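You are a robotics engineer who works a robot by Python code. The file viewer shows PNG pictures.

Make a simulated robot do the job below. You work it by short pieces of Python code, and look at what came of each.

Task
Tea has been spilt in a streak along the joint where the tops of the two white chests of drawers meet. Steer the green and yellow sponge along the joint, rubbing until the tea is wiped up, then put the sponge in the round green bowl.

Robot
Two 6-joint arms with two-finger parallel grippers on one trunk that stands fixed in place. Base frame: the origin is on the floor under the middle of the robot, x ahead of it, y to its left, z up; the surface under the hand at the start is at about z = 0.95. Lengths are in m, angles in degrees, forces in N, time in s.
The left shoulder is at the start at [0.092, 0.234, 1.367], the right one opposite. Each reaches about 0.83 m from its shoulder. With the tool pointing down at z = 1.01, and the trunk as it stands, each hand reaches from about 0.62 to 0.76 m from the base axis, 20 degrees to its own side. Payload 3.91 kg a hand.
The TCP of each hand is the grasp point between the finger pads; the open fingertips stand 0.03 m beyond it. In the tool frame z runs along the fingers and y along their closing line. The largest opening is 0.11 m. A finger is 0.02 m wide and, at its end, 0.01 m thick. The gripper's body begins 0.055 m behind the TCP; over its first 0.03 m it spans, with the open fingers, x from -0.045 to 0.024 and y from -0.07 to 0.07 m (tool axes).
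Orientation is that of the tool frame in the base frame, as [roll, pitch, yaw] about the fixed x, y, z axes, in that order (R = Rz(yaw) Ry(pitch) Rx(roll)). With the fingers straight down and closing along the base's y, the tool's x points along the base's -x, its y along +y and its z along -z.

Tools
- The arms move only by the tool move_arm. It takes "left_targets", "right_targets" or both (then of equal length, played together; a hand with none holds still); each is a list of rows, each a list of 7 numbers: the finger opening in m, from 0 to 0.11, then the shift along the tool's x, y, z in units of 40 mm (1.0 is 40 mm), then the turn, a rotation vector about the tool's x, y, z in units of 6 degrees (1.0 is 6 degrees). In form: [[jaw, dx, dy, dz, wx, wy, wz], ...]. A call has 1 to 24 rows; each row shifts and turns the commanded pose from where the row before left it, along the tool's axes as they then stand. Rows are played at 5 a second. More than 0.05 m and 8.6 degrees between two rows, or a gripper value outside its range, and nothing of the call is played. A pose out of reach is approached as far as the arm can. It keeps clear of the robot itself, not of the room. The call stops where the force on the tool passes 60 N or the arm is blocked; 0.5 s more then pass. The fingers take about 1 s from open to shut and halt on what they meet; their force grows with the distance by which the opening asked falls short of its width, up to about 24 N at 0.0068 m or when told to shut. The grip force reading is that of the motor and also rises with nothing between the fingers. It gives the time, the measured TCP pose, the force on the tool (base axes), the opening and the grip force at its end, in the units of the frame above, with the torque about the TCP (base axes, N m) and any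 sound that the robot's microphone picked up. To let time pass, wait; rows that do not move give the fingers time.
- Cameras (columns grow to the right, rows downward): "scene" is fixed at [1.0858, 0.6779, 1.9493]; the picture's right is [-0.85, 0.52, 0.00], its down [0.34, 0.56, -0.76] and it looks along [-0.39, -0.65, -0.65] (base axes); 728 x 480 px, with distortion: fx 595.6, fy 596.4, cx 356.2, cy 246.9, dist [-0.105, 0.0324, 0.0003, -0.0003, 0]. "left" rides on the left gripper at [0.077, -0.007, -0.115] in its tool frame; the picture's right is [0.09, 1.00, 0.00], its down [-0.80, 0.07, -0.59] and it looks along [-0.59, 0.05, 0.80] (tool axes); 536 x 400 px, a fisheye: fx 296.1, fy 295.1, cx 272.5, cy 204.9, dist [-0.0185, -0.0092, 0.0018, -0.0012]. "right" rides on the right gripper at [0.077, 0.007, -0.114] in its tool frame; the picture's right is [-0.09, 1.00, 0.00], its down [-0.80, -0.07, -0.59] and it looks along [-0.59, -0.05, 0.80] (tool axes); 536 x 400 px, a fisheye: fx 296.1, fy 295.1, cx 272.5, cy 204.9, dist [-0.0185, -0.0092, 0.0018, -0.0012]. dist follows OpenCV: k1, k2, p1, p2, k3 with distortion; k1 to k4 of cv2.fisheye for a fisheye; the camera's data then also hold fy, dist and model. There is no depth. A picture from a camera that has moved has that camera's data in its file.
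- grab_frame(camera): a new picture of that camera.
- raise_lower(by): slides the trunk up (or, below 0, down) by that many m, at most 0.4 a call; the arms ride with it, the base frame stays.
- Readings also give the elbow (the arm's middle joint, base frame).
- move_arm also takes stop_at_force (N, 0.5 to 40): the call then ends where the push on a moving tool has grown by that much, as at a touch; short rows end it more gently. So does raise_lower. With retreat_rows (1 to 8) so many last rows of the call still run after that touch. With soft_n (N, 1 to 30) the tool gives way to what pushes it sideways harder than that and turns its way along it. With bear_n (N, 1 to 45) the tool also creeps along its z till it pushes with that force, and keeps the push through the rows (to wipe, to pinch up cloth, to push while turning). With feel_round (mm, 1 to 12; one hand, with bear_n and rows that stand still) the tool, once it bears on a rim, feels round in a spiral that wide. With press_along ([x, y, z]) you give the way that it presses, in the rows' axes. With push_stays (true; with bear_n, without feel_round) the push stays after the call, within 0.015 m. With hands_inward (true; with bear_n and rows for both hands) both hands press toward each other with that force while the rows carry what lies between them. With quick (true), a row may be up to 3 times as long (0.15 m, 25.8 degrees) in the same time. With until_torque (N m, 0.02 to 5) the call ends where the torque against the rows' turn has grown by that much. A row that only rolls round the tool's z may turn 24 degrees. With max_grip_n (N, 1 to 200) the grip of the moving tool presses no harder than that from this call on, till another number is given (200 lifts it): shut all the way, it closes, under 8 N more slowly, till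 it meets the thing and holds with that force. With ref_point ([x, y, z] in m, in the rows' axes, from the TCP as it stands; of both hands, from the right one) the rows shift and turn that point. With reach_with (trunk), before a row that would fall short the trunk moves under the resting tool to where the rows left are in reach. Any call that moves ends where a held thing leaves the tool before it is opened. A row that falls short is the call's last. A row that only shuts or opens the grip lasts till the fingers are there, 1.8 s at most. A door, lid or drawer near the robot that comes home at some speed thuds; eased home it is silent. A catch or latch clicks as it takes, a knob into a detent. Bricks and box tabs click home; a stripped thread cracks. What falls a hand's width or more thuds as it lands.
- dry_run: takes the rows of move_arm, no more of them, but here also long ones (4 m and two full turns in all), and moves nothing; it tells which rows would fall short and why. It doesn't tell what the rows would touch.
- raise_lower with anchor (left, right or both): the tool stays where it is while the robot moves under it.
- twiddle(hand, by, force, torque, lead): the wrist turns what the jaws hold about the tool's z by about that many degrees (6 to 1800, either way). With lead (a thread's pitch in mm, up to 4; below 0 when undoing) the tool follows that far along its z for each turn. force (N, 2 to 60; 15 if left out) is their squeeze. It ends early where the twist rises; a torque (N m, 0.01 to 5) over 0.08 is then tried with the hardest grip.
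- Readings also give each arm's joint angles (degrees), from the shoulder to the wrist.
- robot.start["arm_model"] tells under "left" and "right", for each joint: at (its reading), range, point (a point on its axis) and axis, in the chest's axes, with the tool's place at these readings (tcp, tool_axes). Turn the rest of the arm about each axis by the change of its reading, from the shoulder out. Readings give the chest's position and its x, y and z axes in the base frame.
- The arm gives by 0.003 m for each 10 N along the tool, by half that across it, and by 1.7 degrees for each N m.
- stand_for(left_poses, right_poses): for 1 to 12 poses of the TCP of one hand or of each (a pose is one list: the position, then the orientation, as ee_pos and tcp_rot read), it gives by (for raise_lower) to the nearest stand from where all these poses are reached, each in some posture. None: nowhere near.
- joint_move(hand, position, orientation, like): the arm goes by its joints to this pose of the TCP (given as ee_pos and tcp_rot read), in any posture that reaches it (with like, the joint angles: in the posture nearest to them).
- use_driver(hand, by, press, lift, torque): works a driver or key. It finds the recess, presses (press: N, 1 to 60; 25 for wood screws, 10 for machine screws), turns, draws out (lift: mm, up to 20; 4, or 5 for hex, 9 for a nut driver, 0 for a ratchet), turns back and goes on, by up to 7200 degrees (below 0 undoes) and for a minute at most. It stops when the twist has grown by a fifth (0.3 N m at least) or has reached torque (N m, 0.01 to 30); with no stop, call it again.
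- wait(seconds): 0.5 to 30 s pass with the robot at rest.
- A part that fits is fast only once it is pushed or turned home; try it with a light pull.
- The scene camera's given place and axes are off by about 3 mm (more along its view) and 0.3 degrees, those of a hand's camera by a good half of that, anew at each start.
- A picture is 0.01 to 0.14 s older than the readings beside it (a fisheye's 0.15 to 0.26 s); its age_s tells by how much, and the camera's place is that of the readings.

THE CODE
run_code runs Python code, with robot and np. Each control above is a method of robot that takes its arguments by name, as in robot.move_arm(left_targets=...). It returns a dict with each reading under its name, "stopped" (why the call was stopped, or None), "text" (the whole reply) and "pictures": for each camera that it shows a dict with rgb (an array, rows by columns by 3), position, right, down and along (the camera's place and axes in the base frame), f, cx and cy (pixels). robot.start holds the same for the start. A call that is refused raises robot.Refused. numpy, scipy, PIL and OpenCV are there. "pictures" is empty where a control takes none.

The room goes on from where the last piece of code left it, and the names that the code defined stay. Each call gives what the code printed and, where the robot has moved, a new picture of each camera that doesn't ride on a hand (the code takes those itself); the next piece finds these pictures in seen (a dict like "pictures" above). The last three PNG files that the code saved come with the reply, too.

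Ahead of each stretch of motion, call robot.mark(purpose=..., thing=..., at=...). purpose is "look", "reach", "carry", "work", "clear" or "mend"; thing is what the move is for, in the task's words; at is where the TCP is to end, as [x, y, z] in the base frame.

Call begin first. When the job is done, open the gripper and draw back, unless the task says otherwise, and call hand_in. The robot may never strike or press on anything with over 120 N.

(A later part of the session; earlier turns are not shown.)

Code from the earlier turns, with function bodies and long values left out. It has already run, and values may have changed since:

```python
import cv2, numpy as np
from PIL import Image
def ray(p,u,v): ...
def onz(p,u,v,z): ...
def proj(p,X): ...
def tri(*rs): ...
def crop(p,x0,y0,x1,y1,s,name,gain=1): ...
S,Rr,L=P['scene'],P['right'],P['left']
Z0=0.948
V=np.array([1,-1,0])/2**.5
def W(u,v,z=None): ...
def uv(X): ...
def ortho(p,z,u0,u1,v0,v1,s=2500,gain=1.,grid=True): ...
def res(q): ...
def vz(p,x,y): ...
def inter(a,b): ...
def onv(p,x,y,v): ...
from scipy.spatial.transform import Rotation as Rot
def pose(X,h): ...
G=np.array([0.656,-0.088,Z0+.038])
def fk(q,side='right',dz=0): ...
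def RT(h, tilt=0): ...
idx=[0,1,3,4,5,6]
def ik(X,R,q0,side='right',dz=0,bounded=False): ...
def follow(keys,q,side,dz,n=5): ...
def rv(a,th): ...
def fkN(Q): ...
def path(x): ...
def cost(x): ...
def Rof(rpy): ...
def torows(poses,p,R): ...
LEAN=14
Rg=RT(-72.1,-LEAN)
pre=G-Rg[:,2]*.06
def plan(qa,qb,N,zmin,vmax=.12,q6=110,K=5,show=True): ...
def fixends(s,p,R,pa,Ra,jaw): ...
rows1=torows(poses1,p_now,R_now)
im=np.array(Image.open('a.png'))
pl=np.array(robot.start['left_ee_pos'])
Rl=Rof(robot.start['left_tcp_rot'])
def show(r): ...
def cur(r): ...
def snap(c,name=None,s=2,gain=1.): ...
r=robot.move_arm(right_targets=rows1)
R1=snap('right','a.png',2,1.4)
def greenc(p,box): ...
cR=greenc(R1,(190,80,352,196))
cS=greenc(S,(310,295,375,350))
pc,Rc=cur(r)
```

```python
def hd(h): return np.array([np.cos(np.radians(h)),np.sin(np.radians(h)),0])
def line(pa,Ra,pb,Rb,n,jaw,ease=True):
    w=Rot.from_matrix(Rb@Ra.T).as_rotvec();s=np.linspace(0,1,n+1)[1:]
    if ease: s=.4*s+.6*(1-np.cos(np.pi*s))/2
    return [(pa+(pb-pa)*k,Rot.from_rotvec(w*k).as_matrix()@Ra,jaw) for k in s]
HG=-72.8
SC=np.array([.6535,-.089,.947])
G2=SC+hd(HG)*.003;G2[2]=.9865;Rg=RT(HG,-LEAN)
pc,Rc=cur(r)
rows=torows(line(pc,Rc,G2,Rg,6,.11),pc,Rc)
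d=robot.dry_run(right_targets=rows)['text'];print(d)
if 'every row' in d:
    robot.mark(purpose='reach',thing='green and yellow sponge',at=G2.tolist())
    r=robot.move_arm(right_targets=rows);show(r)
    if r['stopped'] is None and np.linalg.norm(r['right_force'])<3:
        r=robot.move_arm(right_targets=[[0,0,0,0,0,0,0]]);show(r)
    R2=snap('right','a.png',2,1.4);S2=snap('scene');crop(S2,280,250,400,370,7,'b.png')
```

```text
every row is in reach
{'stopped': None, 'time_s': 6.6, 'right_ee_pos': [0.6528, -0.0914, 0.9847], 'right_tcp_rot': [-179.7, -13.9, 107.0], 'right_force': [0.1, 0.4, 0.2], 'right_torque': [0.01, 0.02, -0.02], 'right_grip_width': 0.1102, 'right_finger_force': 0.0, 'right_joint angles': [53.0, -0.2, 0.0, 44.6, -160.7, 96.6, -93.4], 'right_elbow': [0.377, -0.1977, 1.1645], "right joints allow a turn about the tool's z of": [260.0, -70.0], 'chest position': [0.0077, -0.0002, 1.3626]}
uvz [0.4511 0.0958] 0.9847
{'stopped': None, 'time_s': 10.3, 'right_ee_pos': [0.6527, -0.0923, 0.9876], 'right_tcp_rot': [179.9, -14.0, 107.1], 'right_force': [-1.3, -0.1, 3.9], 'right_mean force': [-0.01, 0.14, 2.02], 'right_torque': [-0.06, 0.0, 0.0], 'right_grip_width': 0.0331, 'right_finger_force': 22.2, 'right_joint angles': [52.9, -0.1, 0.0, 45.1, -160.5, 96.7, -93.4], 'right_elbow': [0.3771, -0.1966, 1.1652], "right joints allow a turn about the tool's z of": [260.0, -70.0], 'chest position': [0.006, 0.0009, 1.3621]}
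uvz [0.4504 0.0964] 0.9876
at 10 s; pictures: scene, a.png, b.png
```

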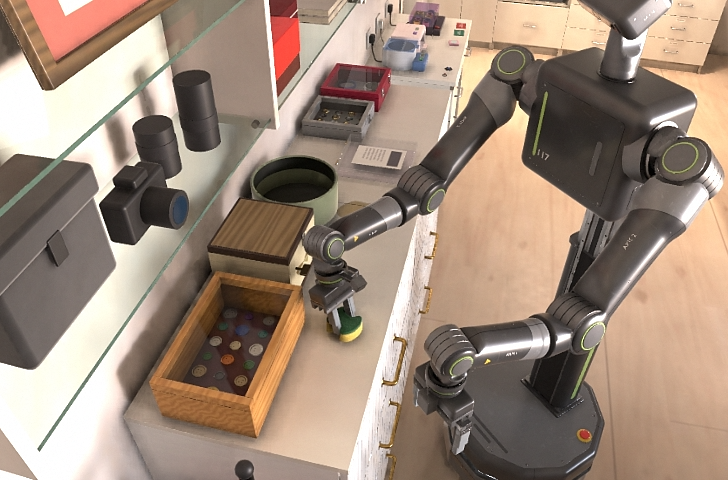

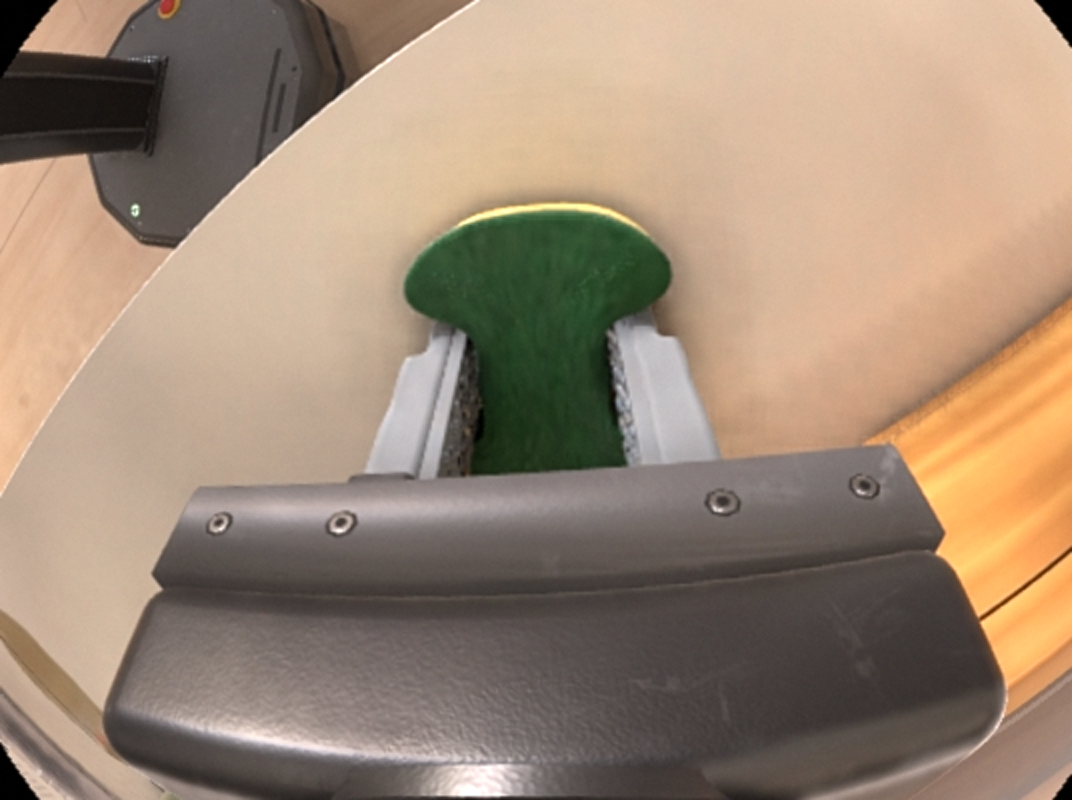

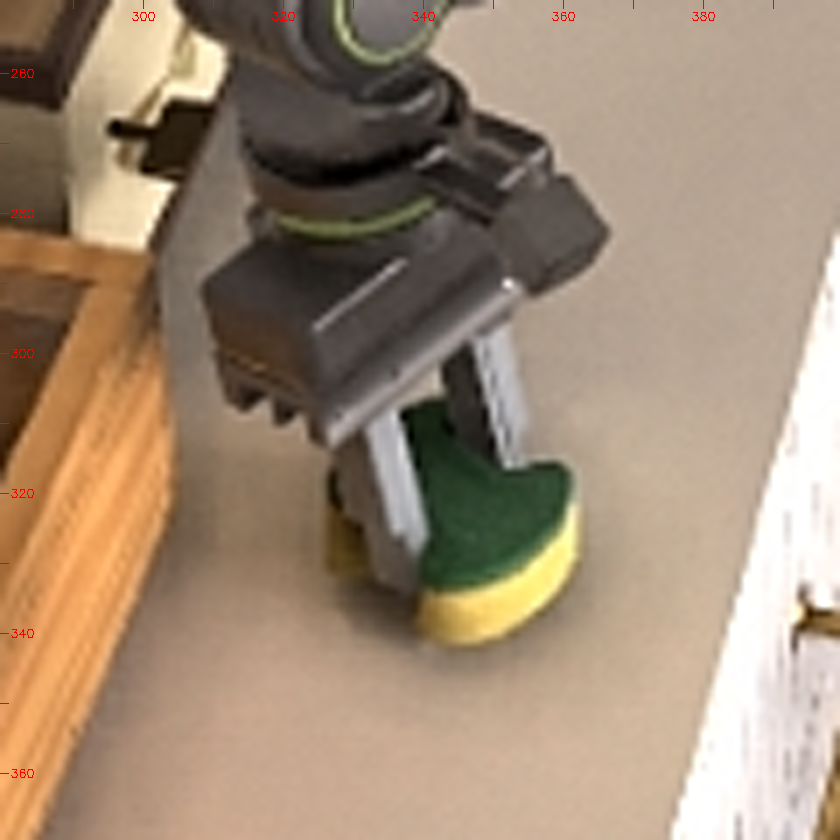

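```python
robot.mark(purpose='mend',thing='green and yellow sponge',at=G2.tolist())
r=robot.move_arm(right_targets=[[0.068,0,0,0,0,0,0]]);show(r)
R2=snap('right','a.png',2,1.4);S2=snap('scene');crop(S2,280,250,400,370,7,'b.png')
```

```text
{'stopped': None, 'time_s': 11.2, 'right_ee_pos': [0.6537, -0.092, 0.9847], 'right_tcp_rot': [-180.0, -14.1, 107.1], 'right_force': [1.0, 0.3, 1.0], 'right_mean force': [0.2, 0.32, 2.33], 'right_torque': [-0.01, 0.03, -0.02], 'right_grip_width': 0.0706, 'right_finger_force': 6.3, 'right_joint angles': [52.8, -0.1, 0.0, 45.0, -160.5, 96.5, -93.5], 'right_elbow': [0.3768, -0.1964, 1.1628], "right joints allow a turn about the tool's z of": [260.0, -70.0], 'chest position': [0.0075, 0.0026, 1.3628]}
uvz [0.4513 0.0969] 0.9847
at 11 s; pictures: scene, a.png, b.png
```

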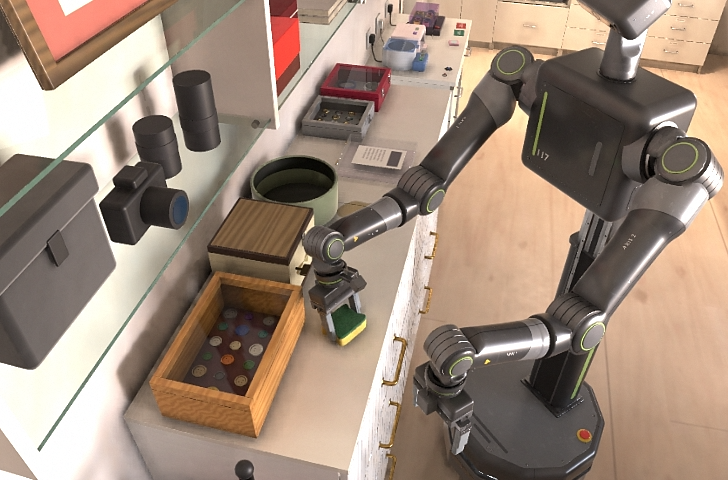

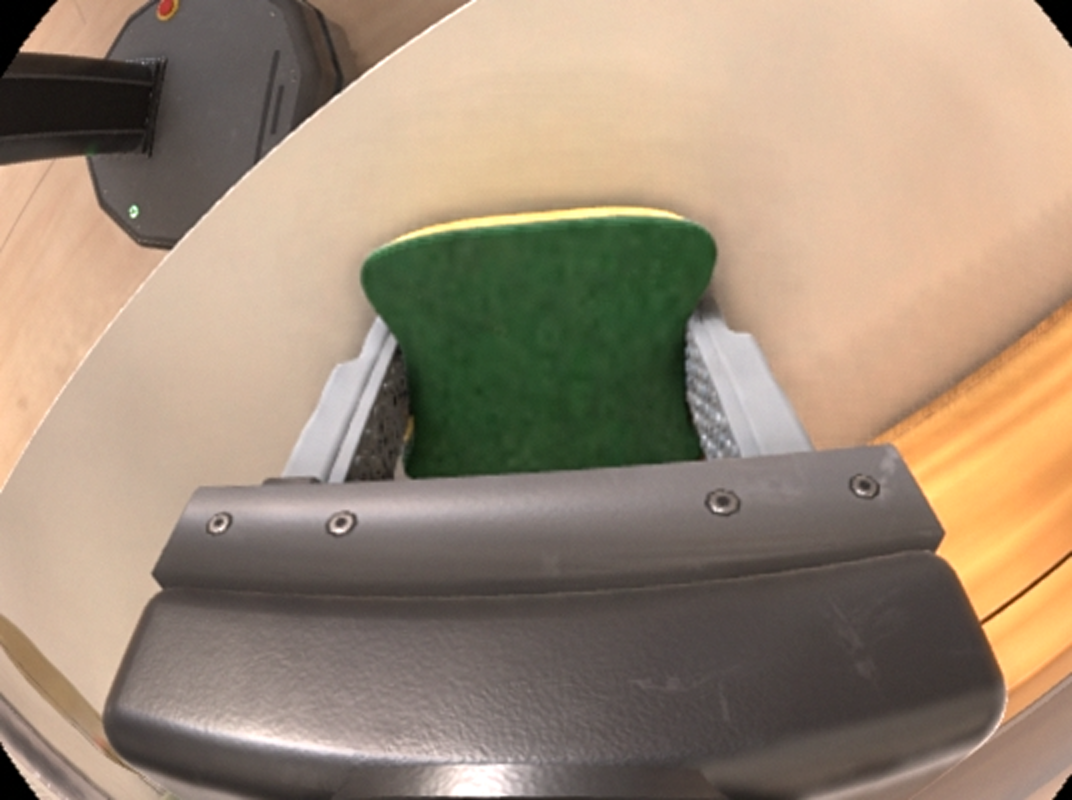

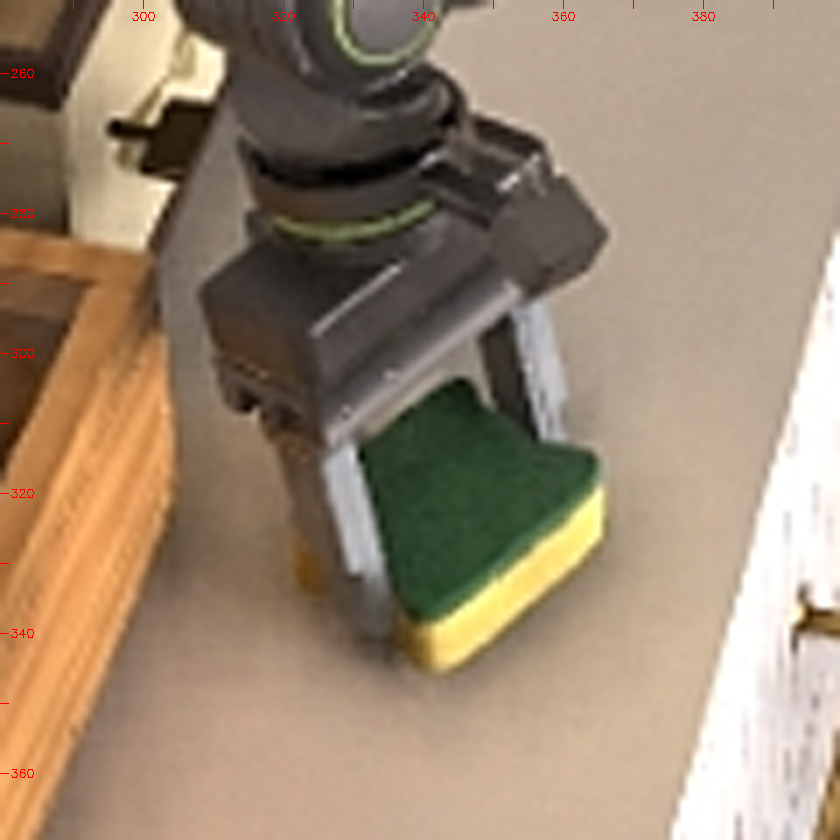

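```python
pc,Rc=cur(r);JAW=.068
pm=np.array([.6531,-.0919,.9857])
for x,y in((362,275),(400,240),(540,221),(680,220),(717,250),(408,470),(698,455)):
    X=onz(R2,x/2,y/2,.977)-pc;print((x,y),'ahead',round(-X@hd(HG),4),'side',round(X@hd(HG+90),4))
X=onz(R2,270,104.5,.947)-pc;print('bottom front',-X@hd(HG))
Rw=RT(-225,-LEAN)
A0=G2+[-.006,0,.02]; B0=W(.022,.04,.9857+.018)
qa,_=ik(A0,Rg,r['right_joint angles']);qb,_=ik(B0,Rw,[-10,32,0,136,-157,113,62]);print(qa,qb)
def carry(n=24):
    out=[];q=qa
    for i in range(1,n+1):
        s=i/n
        k=np.clip((s-.04)/.96,0,1); k=.6*k+.4*(1-np.cos(np.pi*k))/2
        p=pm+(B0-pm)*k; p[2]=pm[2]+.035*(1-np.exp(-s*11))-.017*s**6
        p=p+V*.012*np.sin(np.pi*k)**2
        Rk=RT(HG+(-225-HG)*k,-LEAN-6*np.sin(np.pi*k)**2)
        out.append((p,Rk,JAW));q,_=ik(p,Rk,q);el=fk(q)[2][3]
        print(i,uv(p).round(3),p[2].round(3),q[idx].round(0),uv(el).round(3),el[2].round(3))
    return out
poses=carry();rows=torows(poses,pm,Rg);print(np.linalg.norm(np.array(rows)[:,4:],axis=1).max()*6)
print(robot.dry_run(right_targets=rows)['text'])
```

```text
(362, 275) ahead 0.0292 side -0.0444
(400, 240) ahead 0.0364 side -0.0335
(540, 221) ahead 0.0372 side 0.0001
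(680, 220) ahead 0.0354 side 0.0327
(717, 250) ahead 0.0279 side 0.0415
(408, 470) ahead -0.0247 side -0.0417
(698, 455) ahead -0.0263 side 0.0365
bottom front 0.03858238382725214
[  53.6398    0.1517    0.       47.0048 -160.0835   99.5392  -92.6645] [ -11.1138   30.6051    0.      136.4811 -158.8616  112.7726   61.2292]
1 [0.451 0.096] 0.999 [  55.    0.   44. -160.   97.  -93.] [ 0.186 -0.023] 1.172
2 [0.438 0.095] 1.007 [  51.    1.   52. -160.  101.  -88.] [ 0.174 -0.026] 1.155
3 [0.425 0.093] 1.012 [  48.    1.   59. -160.  104.  -83.] [ 0.161 -0.029] 1.14
4 [0.41  0.092] 1.015 [  45.    2.   65. -159.  106.  -77.] [ 0.147 -0.033] 1.125
5 [0.393 0.091] 1.017 [  41.    2.   72. -159.  108.  -71.] [ 0.131 -0.037] 1.111
6 [0.375 0.09 ] 1.018 [  38.    3.   78. -158.  109.  -65.] [ 0.114 -0.041] 1.098
7 [0.356 0.089] 1.019 [  35.    5.   84. -157.  110.  -58.] [ 0.095 -0.045] 1.085
8 [0.336 0.088] 1.02 [  31.    6.   90. -156.  110.  -51.] [ 0.075 -0.049] 1.073
9 [0.315 0.087] 1.02 [  28.    7.   96. -156.  110.  -44.] [ 0.053 -0.054] 1.063
10 [0.293 0.086] 1.02 [  24.    9.  101. -155.  109.  -36.] [ 0.031 -0.06 ] 1.053
11 [0.27  0.084] 1.02 [  20.   10.  106. -156.  109.  -29.] [ 0.009 -0.066] 1.045
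12 [0.247 0.082] 1.02 [  17.   12.  111. -156.  109.  -21.] [-0.012 -0.074] 1.039
13 [0.225 0.079] 1.02 [  14.   13.  116. -158.  109.  -13.] [-0.032 -0.081] 1.034
14 [0.202 0.075] 1.02 [  11.   14.  120. -160.  110.   -6.] [-0.05  -0.089] 1.031
15 [0.179 0.071] 1.02 [   8.   15.  123. -161.  111.    1.] [-0.067 -0.096] 1.029
16 [0.158 0.066] 1.019 [   6.   16.  126. -163.  112.    9.] [-0.083 -0.101] 1.028
17 [0.136 0.062] 1.019 [   3.   17.  129. -163.  113.   16.] [-0.1   -0.106] 1.029
18 [0.116 0.057] 1.018 [   1.   19.  131. -163.  114.   23.] [-0.116 -0.108] 1.03
19 [0.097 0.053] 1.017 [  -1.   21.  133. -163.  115.   31.] [-0.134 -0.11 ] 1.034
20 [0.079 0.049] 1.015 [  -3.   23.  134. -162.  116.   38.] [-0.152 -0.111] 1.038
21 [0.063 0.046] 1.013 [  -5.   25.  135. -161.  115.   45.] [-0.169 -0.112] 1.044
22 [0.048 0.044] 1.011 [  -7.   27.  136. -160.  115.   51.] [-0.186 -0.113] 1.05
23 [0.034 0.042] 1.008 [  -9.   29.  136. -159.  114.   56.] [-0.202 -0.115] 1.056
24 [0.022 0.04 ] 1.004 [ -11.   31.  136. -159.  113.   61.] [-0.215 -0.117] 1.062
8.110925469516433
every row is in reach
at 11 s; pictures: scene
```

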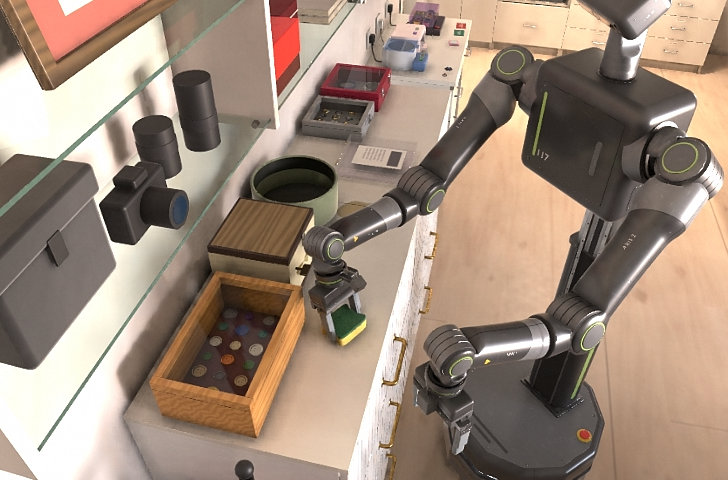

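```python
B0=W(.022,.047,.9857+.014)
def carry(n=24):
    out=[];q=qa;Q=[]
    for i in range(1,n+1):
        s=i/n
        k=np.clip((s-.04)/.96,0,1); k=.6*k+.4*(1-np.cos(np.pi*k))/2
        a=uv(pm);b=uv(B0)
        p=W(a[0]+(b[0]-a[0])*k,a[1]+(b[1]-a[1])*k**6,pm[2]+.032*(1-np.exp(-s*12))-.018*s**5)
        Rk=RT(HG+(-225-HG)*k,-LEAN-3*np.sin(np.pi*k)**2)
        out.append((p,Rk,JAW));q,_=ik(p,Rk,q);Q.append(q[idx])
    print(np.min(Q,0),np.max(Q,0));return out
poses=carry();rows=torows(poses,pm,Rg)
d=robot.dry_run(right_targets=rows)['text'];print(d)
if 'every row' in d:
    robot.mark(purpose='carry',thing='green and yellow sponge',at=B0.tolist())
    r=robot.move_arm(right_targets=rows);show(r)
    R3=snap('right','a.png',2,1.4);S3=snap('scene');crop(S3,300,110,460,250,6,'b.png')
    Image.fromarray(ortho(R3,.947,-.12,.17,-.03,.26,2500,1.4)).save('c.png')
```

```text
[ -10.8999    0.276    43.5145 -159.9511   97.0476  -93.3309] [  54.5752   31.4204  134.9401 -156.501   112.2344   61.2452]
every row is in reach
{'stopped': 'stopped in row 18 (right hand): the held thing left the tool; the commanded pose is now the measured one', 'time_s': 15.2, 'right_ee_pos': [0.4238, -0.3091, 1.015], 'right_tcp_rot': [-179.9, -15.6, -4.9], 'right_force': [0.2, 0.4, -0.1], 'right_torque': [-0.02, 0.02, -0.04], 'right_grip_width': 0.0707, 'right_finger_force': 5.2, 'right_joint angles': [5.1, 22.0, 0.0, 124.7, -158.3, 111.7, 18.6], 'right_elbow': [0.1339, -0.3649, 1.0422], "right joints allow a turn about the tool's z of": [150.0, -190.0], 'chest position': [0.0067, -0.0002, 1.3614]}
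uvz [0.1353 0.0879] 1.015
at 15 s; pictures: scene, a.png, b.png, c.png
```

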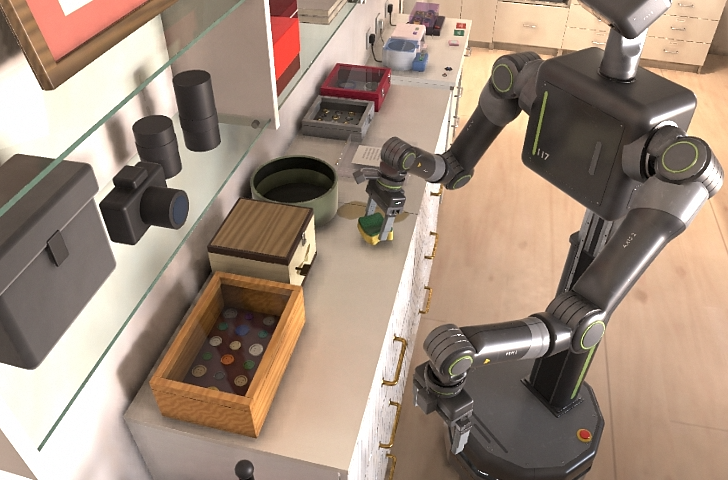

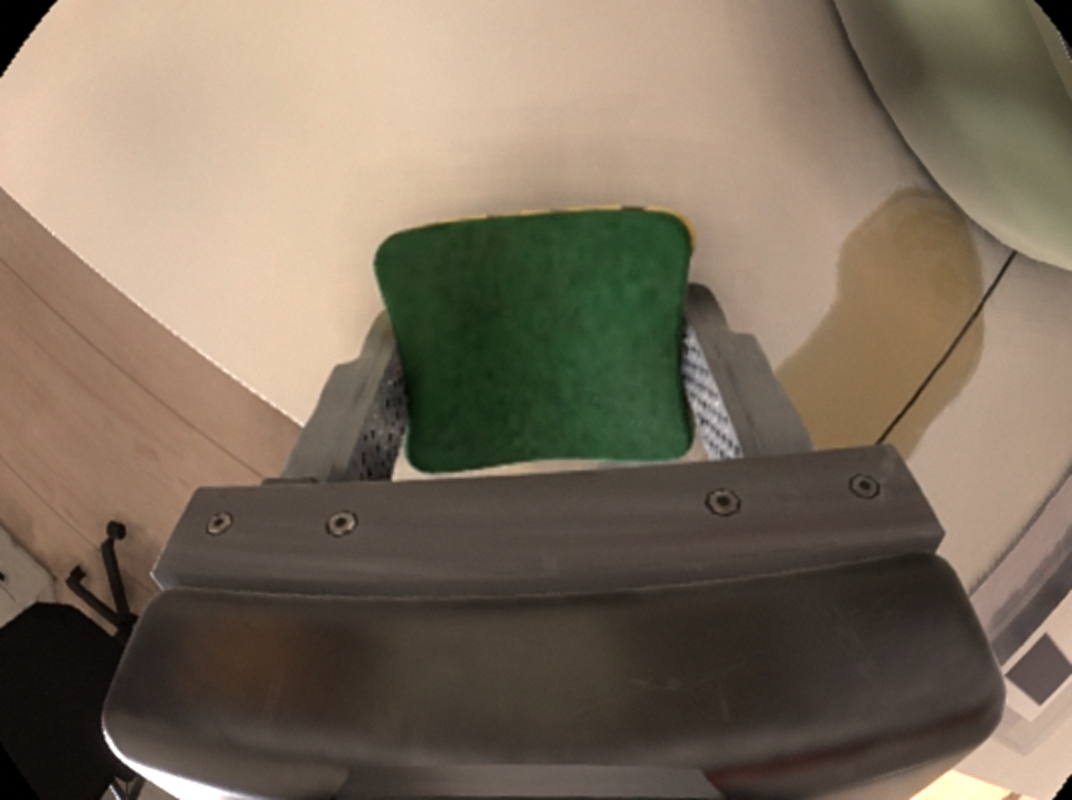

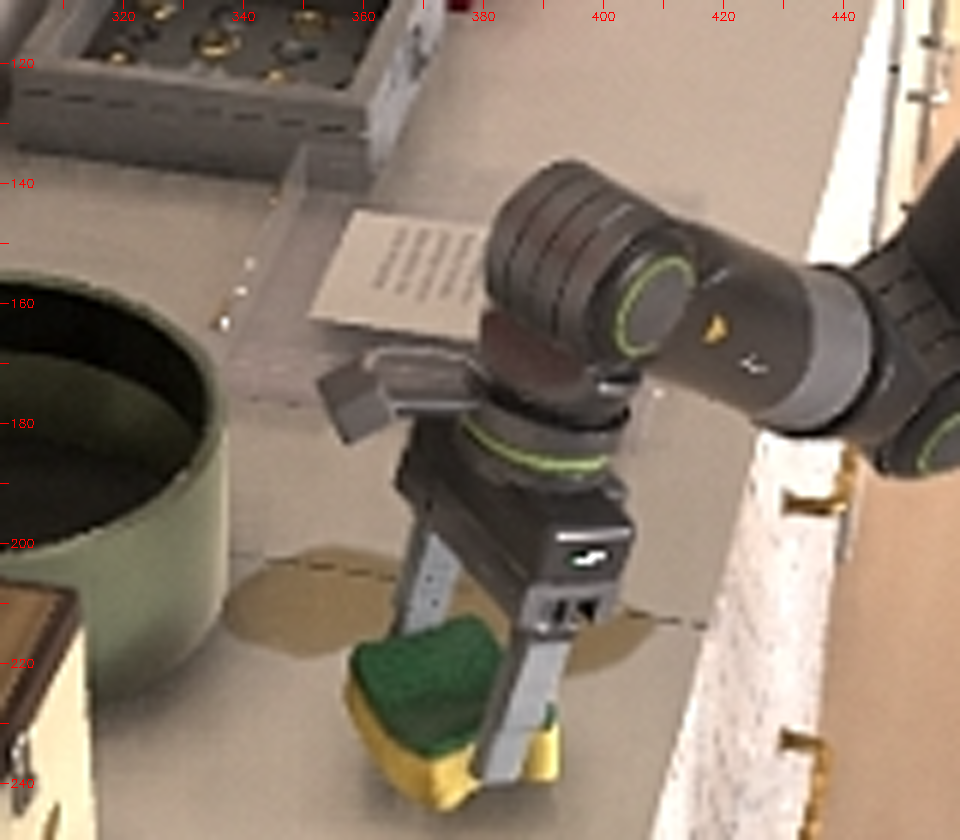

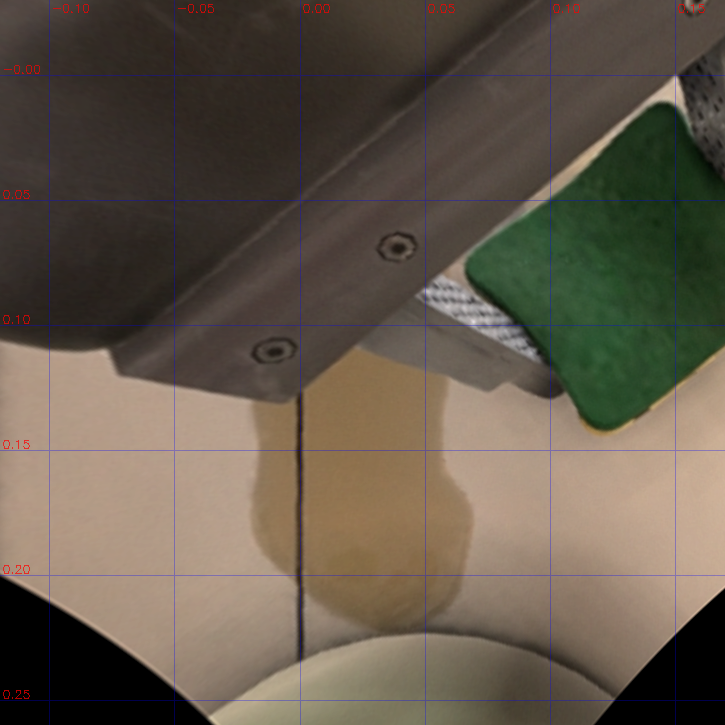

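```python
Ss=[snap('scene') for _ in range(5)];S3=dict(Ss[0]);S3['rgb']=np.mean([s['rgb'] for s in Ss],0).astype(np.uint8)
crop(S3,345,195,410,255,14,'a.png',1.25)
R3=snap('right');crop(R3,165,85,380,250,5,'b.png',1.8)
for n,a,b in(('front-left top',(372,235),(192,122)),('front-right top',(358.5,218.5),(343,112)),('back-right top',(378.5,212.5),(343,226)),('back-left top',(391,229),(208,232))):
    X,e=tri(ray(S3,*a),ray(R3,*b));pc,Rc=cur(r);print(n,X,Rc.T@(X-pc),e[0])
```

```text
front-left top [ 0.4619 -0.274   1.0035] [ 0.0306 -0.0382  0.0206] 0.0007365407636678311
front-right top [ 0.4549 -0.348   1.0031] [0.0299 0.0362 0.0207] 0.0001188338778858895
back-right top [ 0.3966 -0.3418  1.0041] [-0.0264  0.0349  0.0039] 0.001343314514491697
back-left top [ 0.4052 -0.2692  1.0037] [-0.0241 -0.0381  0.005 ] 0.0022055812865258194
at 15 s; pictures: a.png, b.png
```

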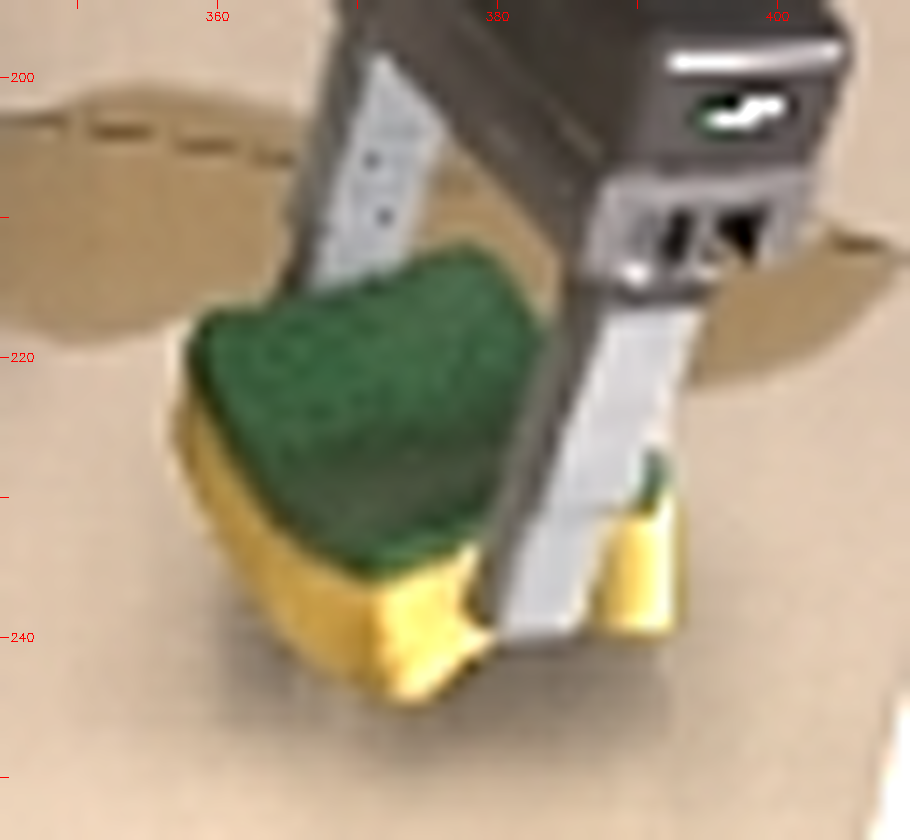

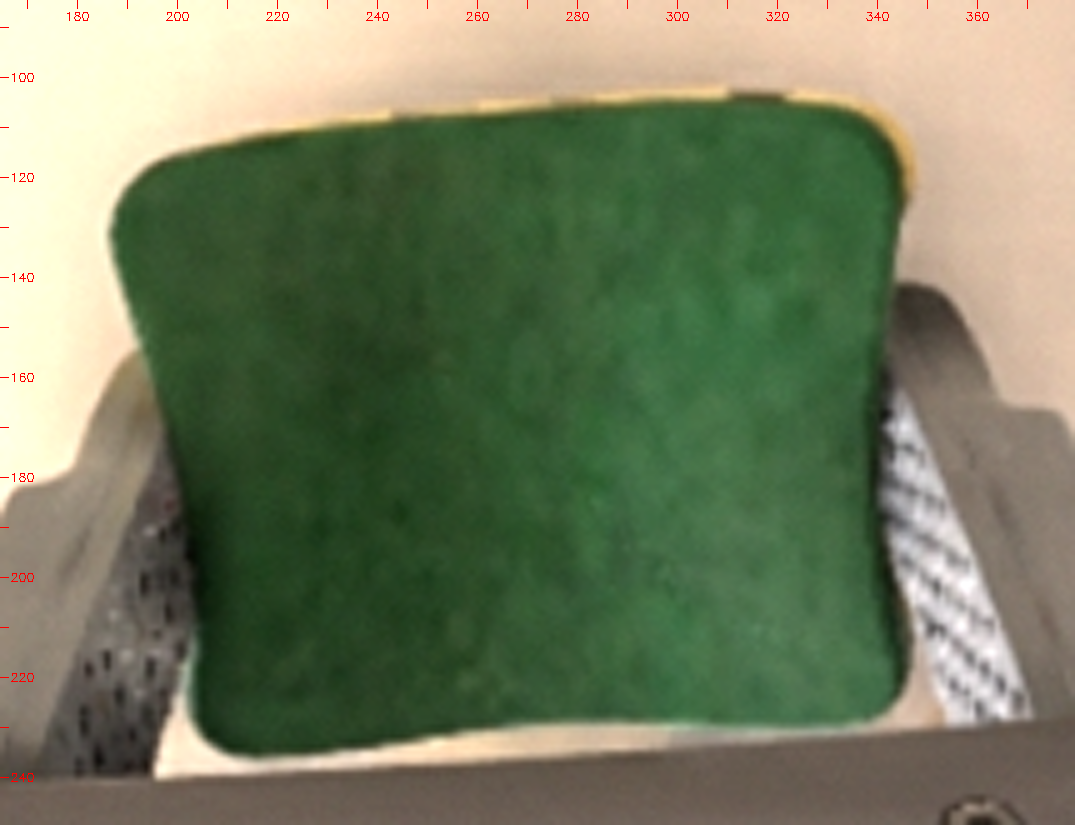

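```python
pc,Rc=cur(r)
B1=W(.022,.044,.984)
poses=line(pc,Rc,np.r_[B1[:2],pc[2]],Rw,8,JAW)
poses+= [(poses[-1][0].copy(),Rw,JAW) for _ in range(3)]
for P_,z in zip(poses,[1.015,1.015,1.015,1.014,1.013,1.011,1.007,1.001,.994,.988,.984]): P_[0][2]=z
rows=torows(poses,pc,Rc)
d=robot.dry_run(right_targets=rows)['text'];print(d,np.linalg.norm(np.array(rows)[:,4:],axis=1).max()*6)
if 'every row' in d:
    robot.mark(purpose='carry',thing='green and yellow sponge',at=B1.tolist())
    r=robot.move_arm(right_targets=rows);show(r)
    R4=snap('right','a.png',2,1.4);S4=snap('scene');crop(S4,320,150,450,250,7,'b.png')
    Image.fromarray(ortho(R4,.947,-.12,.17,-.03,.26,2500,1.4)).save('c.png')
    g=[robot.grab_frame(camera='right') for _ in range(6)];print(g[0].keys())
    if 'right_force' in g[0]: print(np.mean([a['right_force'] for a in g],0))
```

```text
every row is in reach 6.617949057963434
{'stopped': None, 'time_s': 17.7, 'right_ee_pos': [0.312, -0.3596, 0.9847], 'right_tcp_rot': [-179.7, -14.3, -45.3], 'right_force': [0.1, 0.1, 3.5], 'right_torque': [-0.05, -0.03, 0.0], 'right_grip_width': 0.0705, 'right_finger_force': 6.3, 'right_joint angles': [-13.4, 28.6, 0.0, 134.3, -161.8, 108.4, 58.8], 'right_elbow': [0.0158, -0.4018, 1.0589], "right joints allow a turn about the tool's z of": [110.0, -230.0], 'chest position': [0.0046, -0.0008, 1.3626]}
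uvz [0.0205 0.0445] 0.9847
dict_keys(['stopped', 'text', 'taken', 'pictures'])
at 18 s; pictures: scene, a.png, b.png, c.png
```

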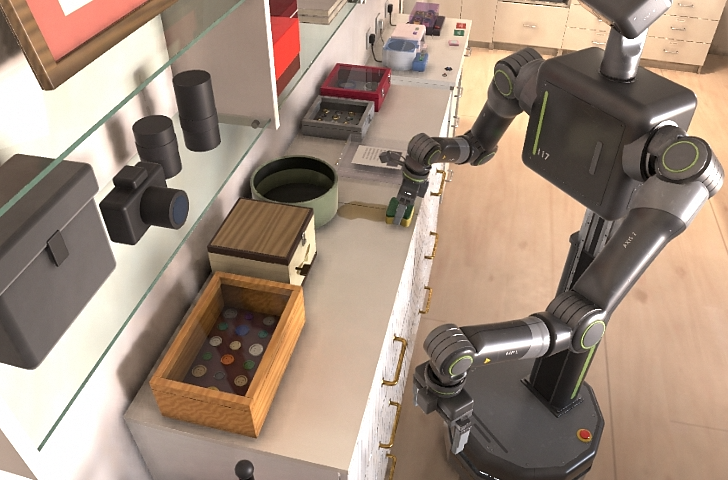

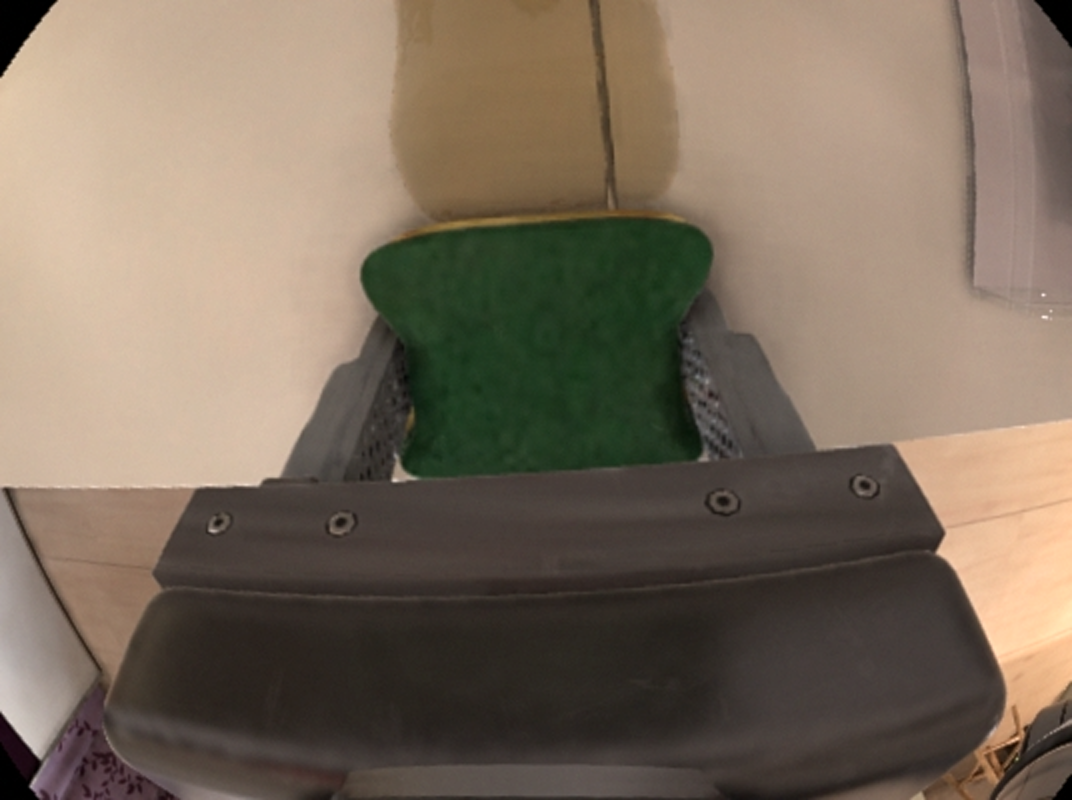

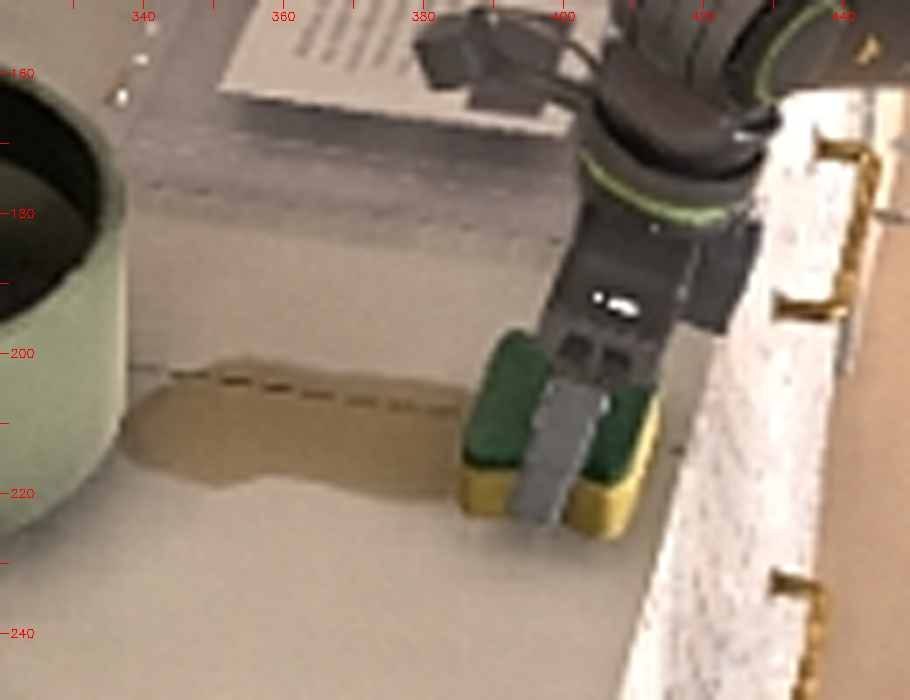

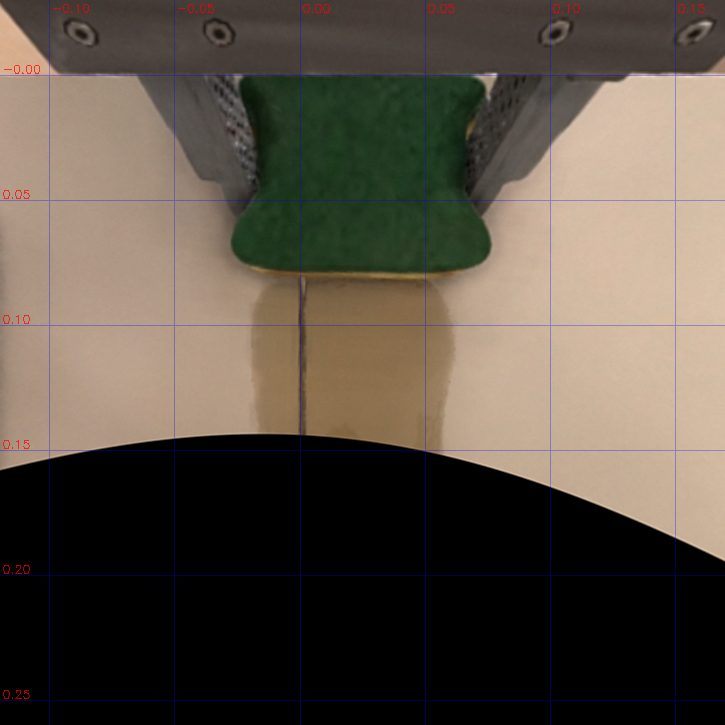

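```python
ZW=.9838
cmd=B1.copy()
B2=W(.024,.165,ZW)
rows=torows(line(cmd,Rw,B2,Rw,19,JAW,ease=False),cmd,Rw)
robot.mark(purpose='work',thing='tea streak along the joint',at=B2.tolist())
r=robot.move_arm(right_targets=rows);show(r);cmd=B2
def look():
    global Rn,Sn
    Rn=snap('right','a.png',2,1.4);Sn=snap('scene');crop(Sn,300,150,440,250,7,'b.png')
    Image.fromarray(np.hstack([ortho(Rn,.947,-.08,.13,-.02,.26,2500,1.4),ortho(Sn,.9465,-.08,.13,-.02,.26,2500,1.)])).save('c.png')
look()
```

```text
{'stopped': None, 'time_s': 22.0, 'right_ee_pos': [0.3986, -0.4429, 0.9827], 'right_tcp_rot': [-179.8, -13.9, -45.2], 'right_force': [-1.9, 2.6, 3.6], 'right_torque': [0.04, 0.04, 0.03], 'right_grip_width': 0.0699, 'right_finger_force': 6.2, 'right_joint angles': [-2.3, 43.7, 0.0, 114.1, -146.6, 97.7, 59.1], 'right_elbow': [0.0854, -0.4789, 1.1117], "right joints allow a turn about the tool's z of": [110.0, -230.0], 'chest position': [0.0049, -0.001, 1.3625]}
uvz [0.0228 0.1646] 0.9827
at 22 s; pictures: scene, a.png, b.png, c.png
```

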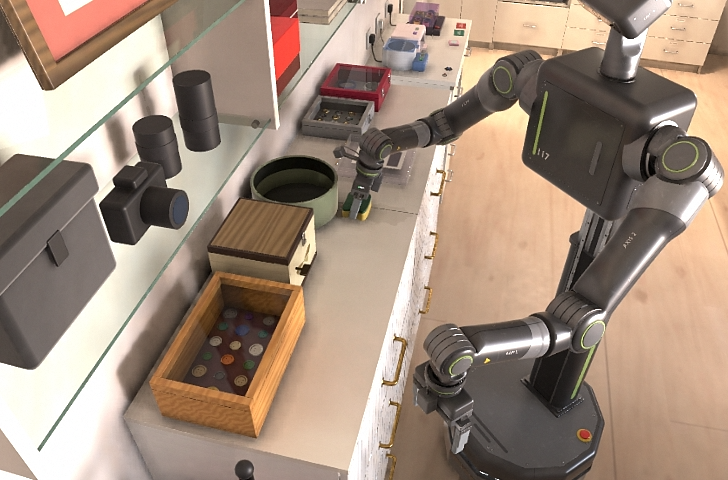

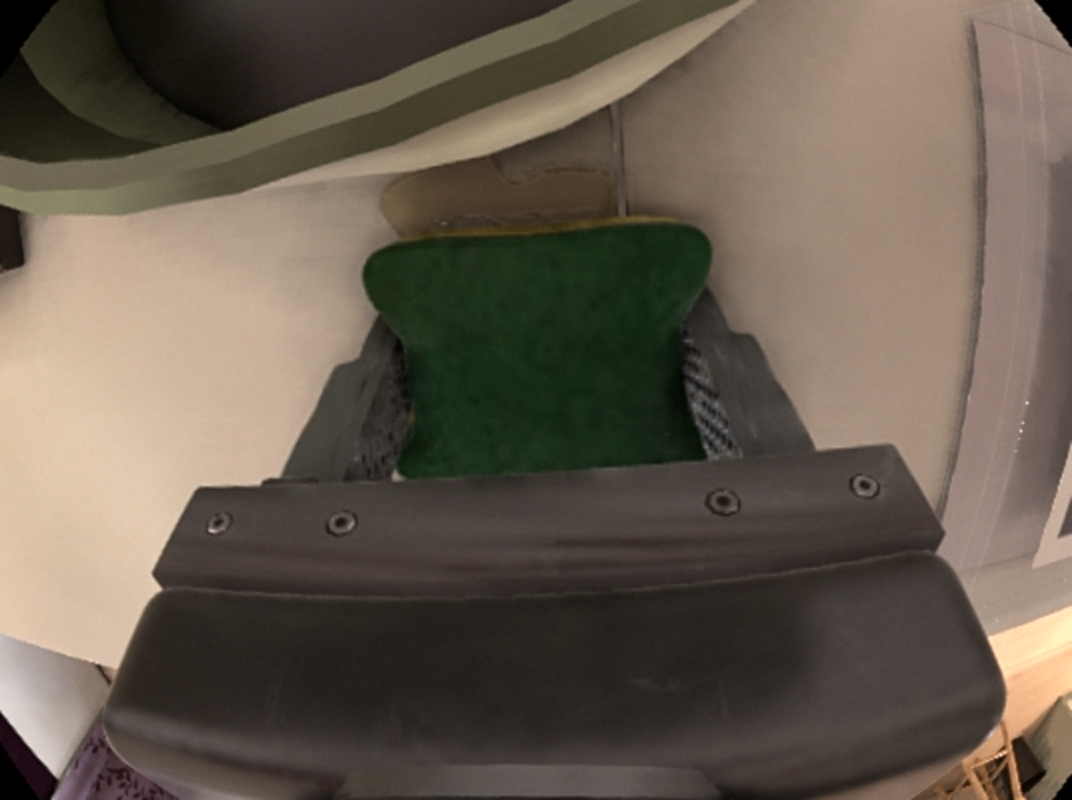

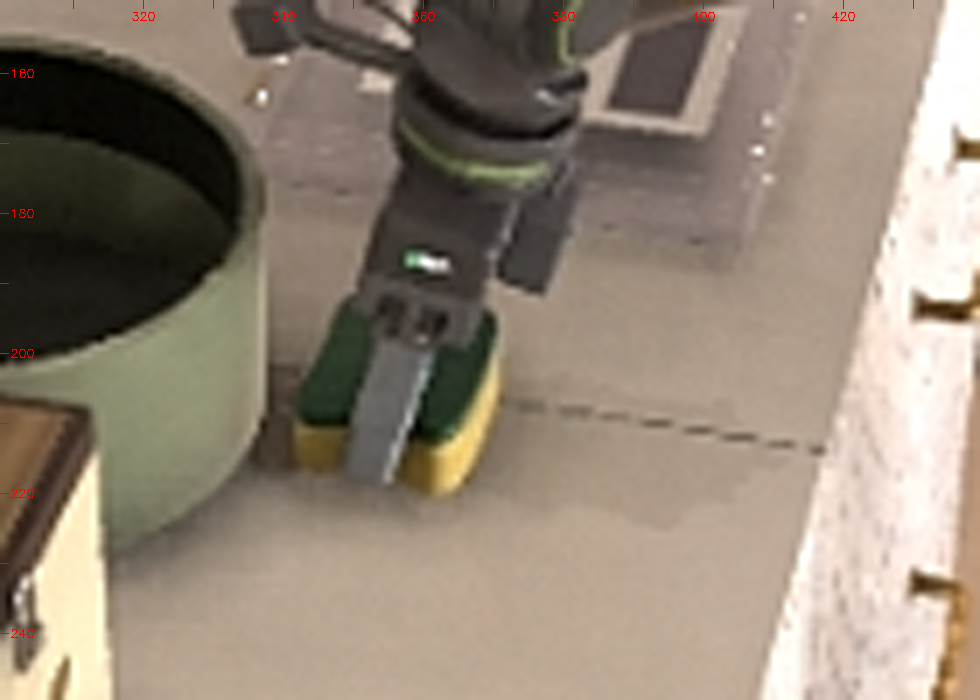

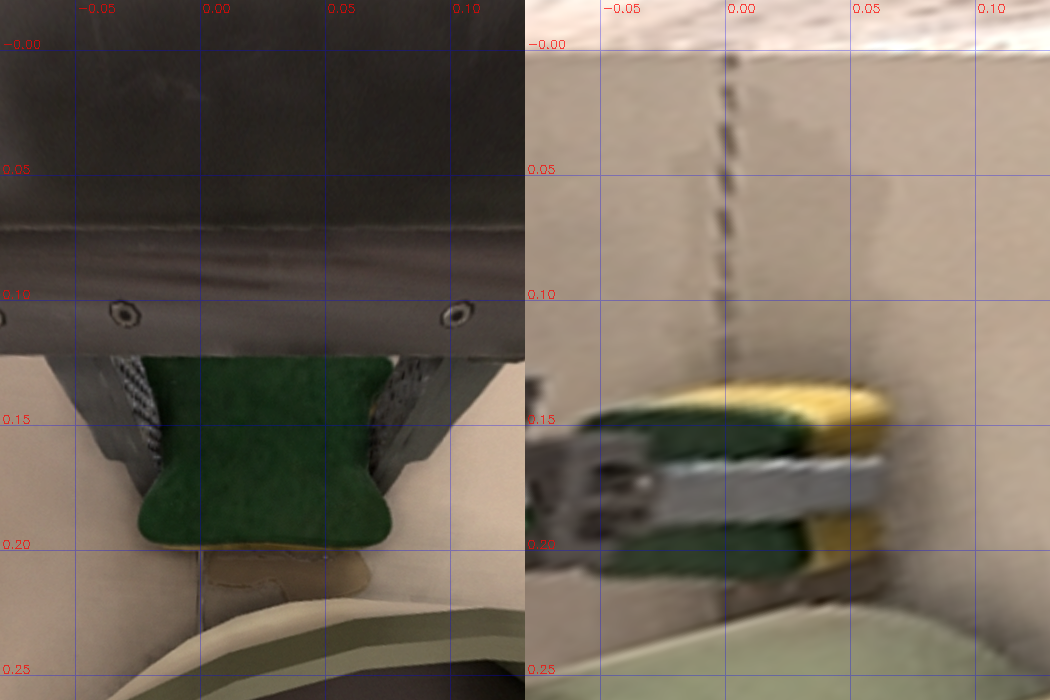

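```python
B3=W(.035,.186,ZW)
rows=torows(line(cmd,Rw,W(.033,.174,ZW),Rw,3,JAW,ease=False)+line(W(.033,.174,ZW),Rw,B3,Rw,6,JAW,ease=False),cmd,Rw)
robot.mark(purpose='work',thing='tea streak along the joint',at=B3.tolist())
r=robot.move_arm(right_targets=rows);show(r);cmd=B3
look()
```

```text
{'stopped': None, 'time_s': 24.0, 'right_ee_pos': [0.4214, -0.4494, 0.9843], 'right_tcp_rot': [-179.9, -13.9, -45.2], 'right_force': [-2.9, 1.5, 2.6], 'right_torque': [0.05, 0.07, 0.03], 'right_grip_width': 0.0699, 'right_finger_force': 6.6, 'right_joint angles': [1.2, 42.7, 0.0, 109.9, -147.2, 97.9, 56.8], 'right_elbow': [0.1084, -0.4737, 1.106], "right joints allow a turn about the tool's z of": [110.0, -220.0], 'chest position': [0.0047, -0.0008, 1.3626]}
uvz [0.0344 0.1854] 0.9843
at 24 s; pictures: scene, a.png, b.png, c.png
```

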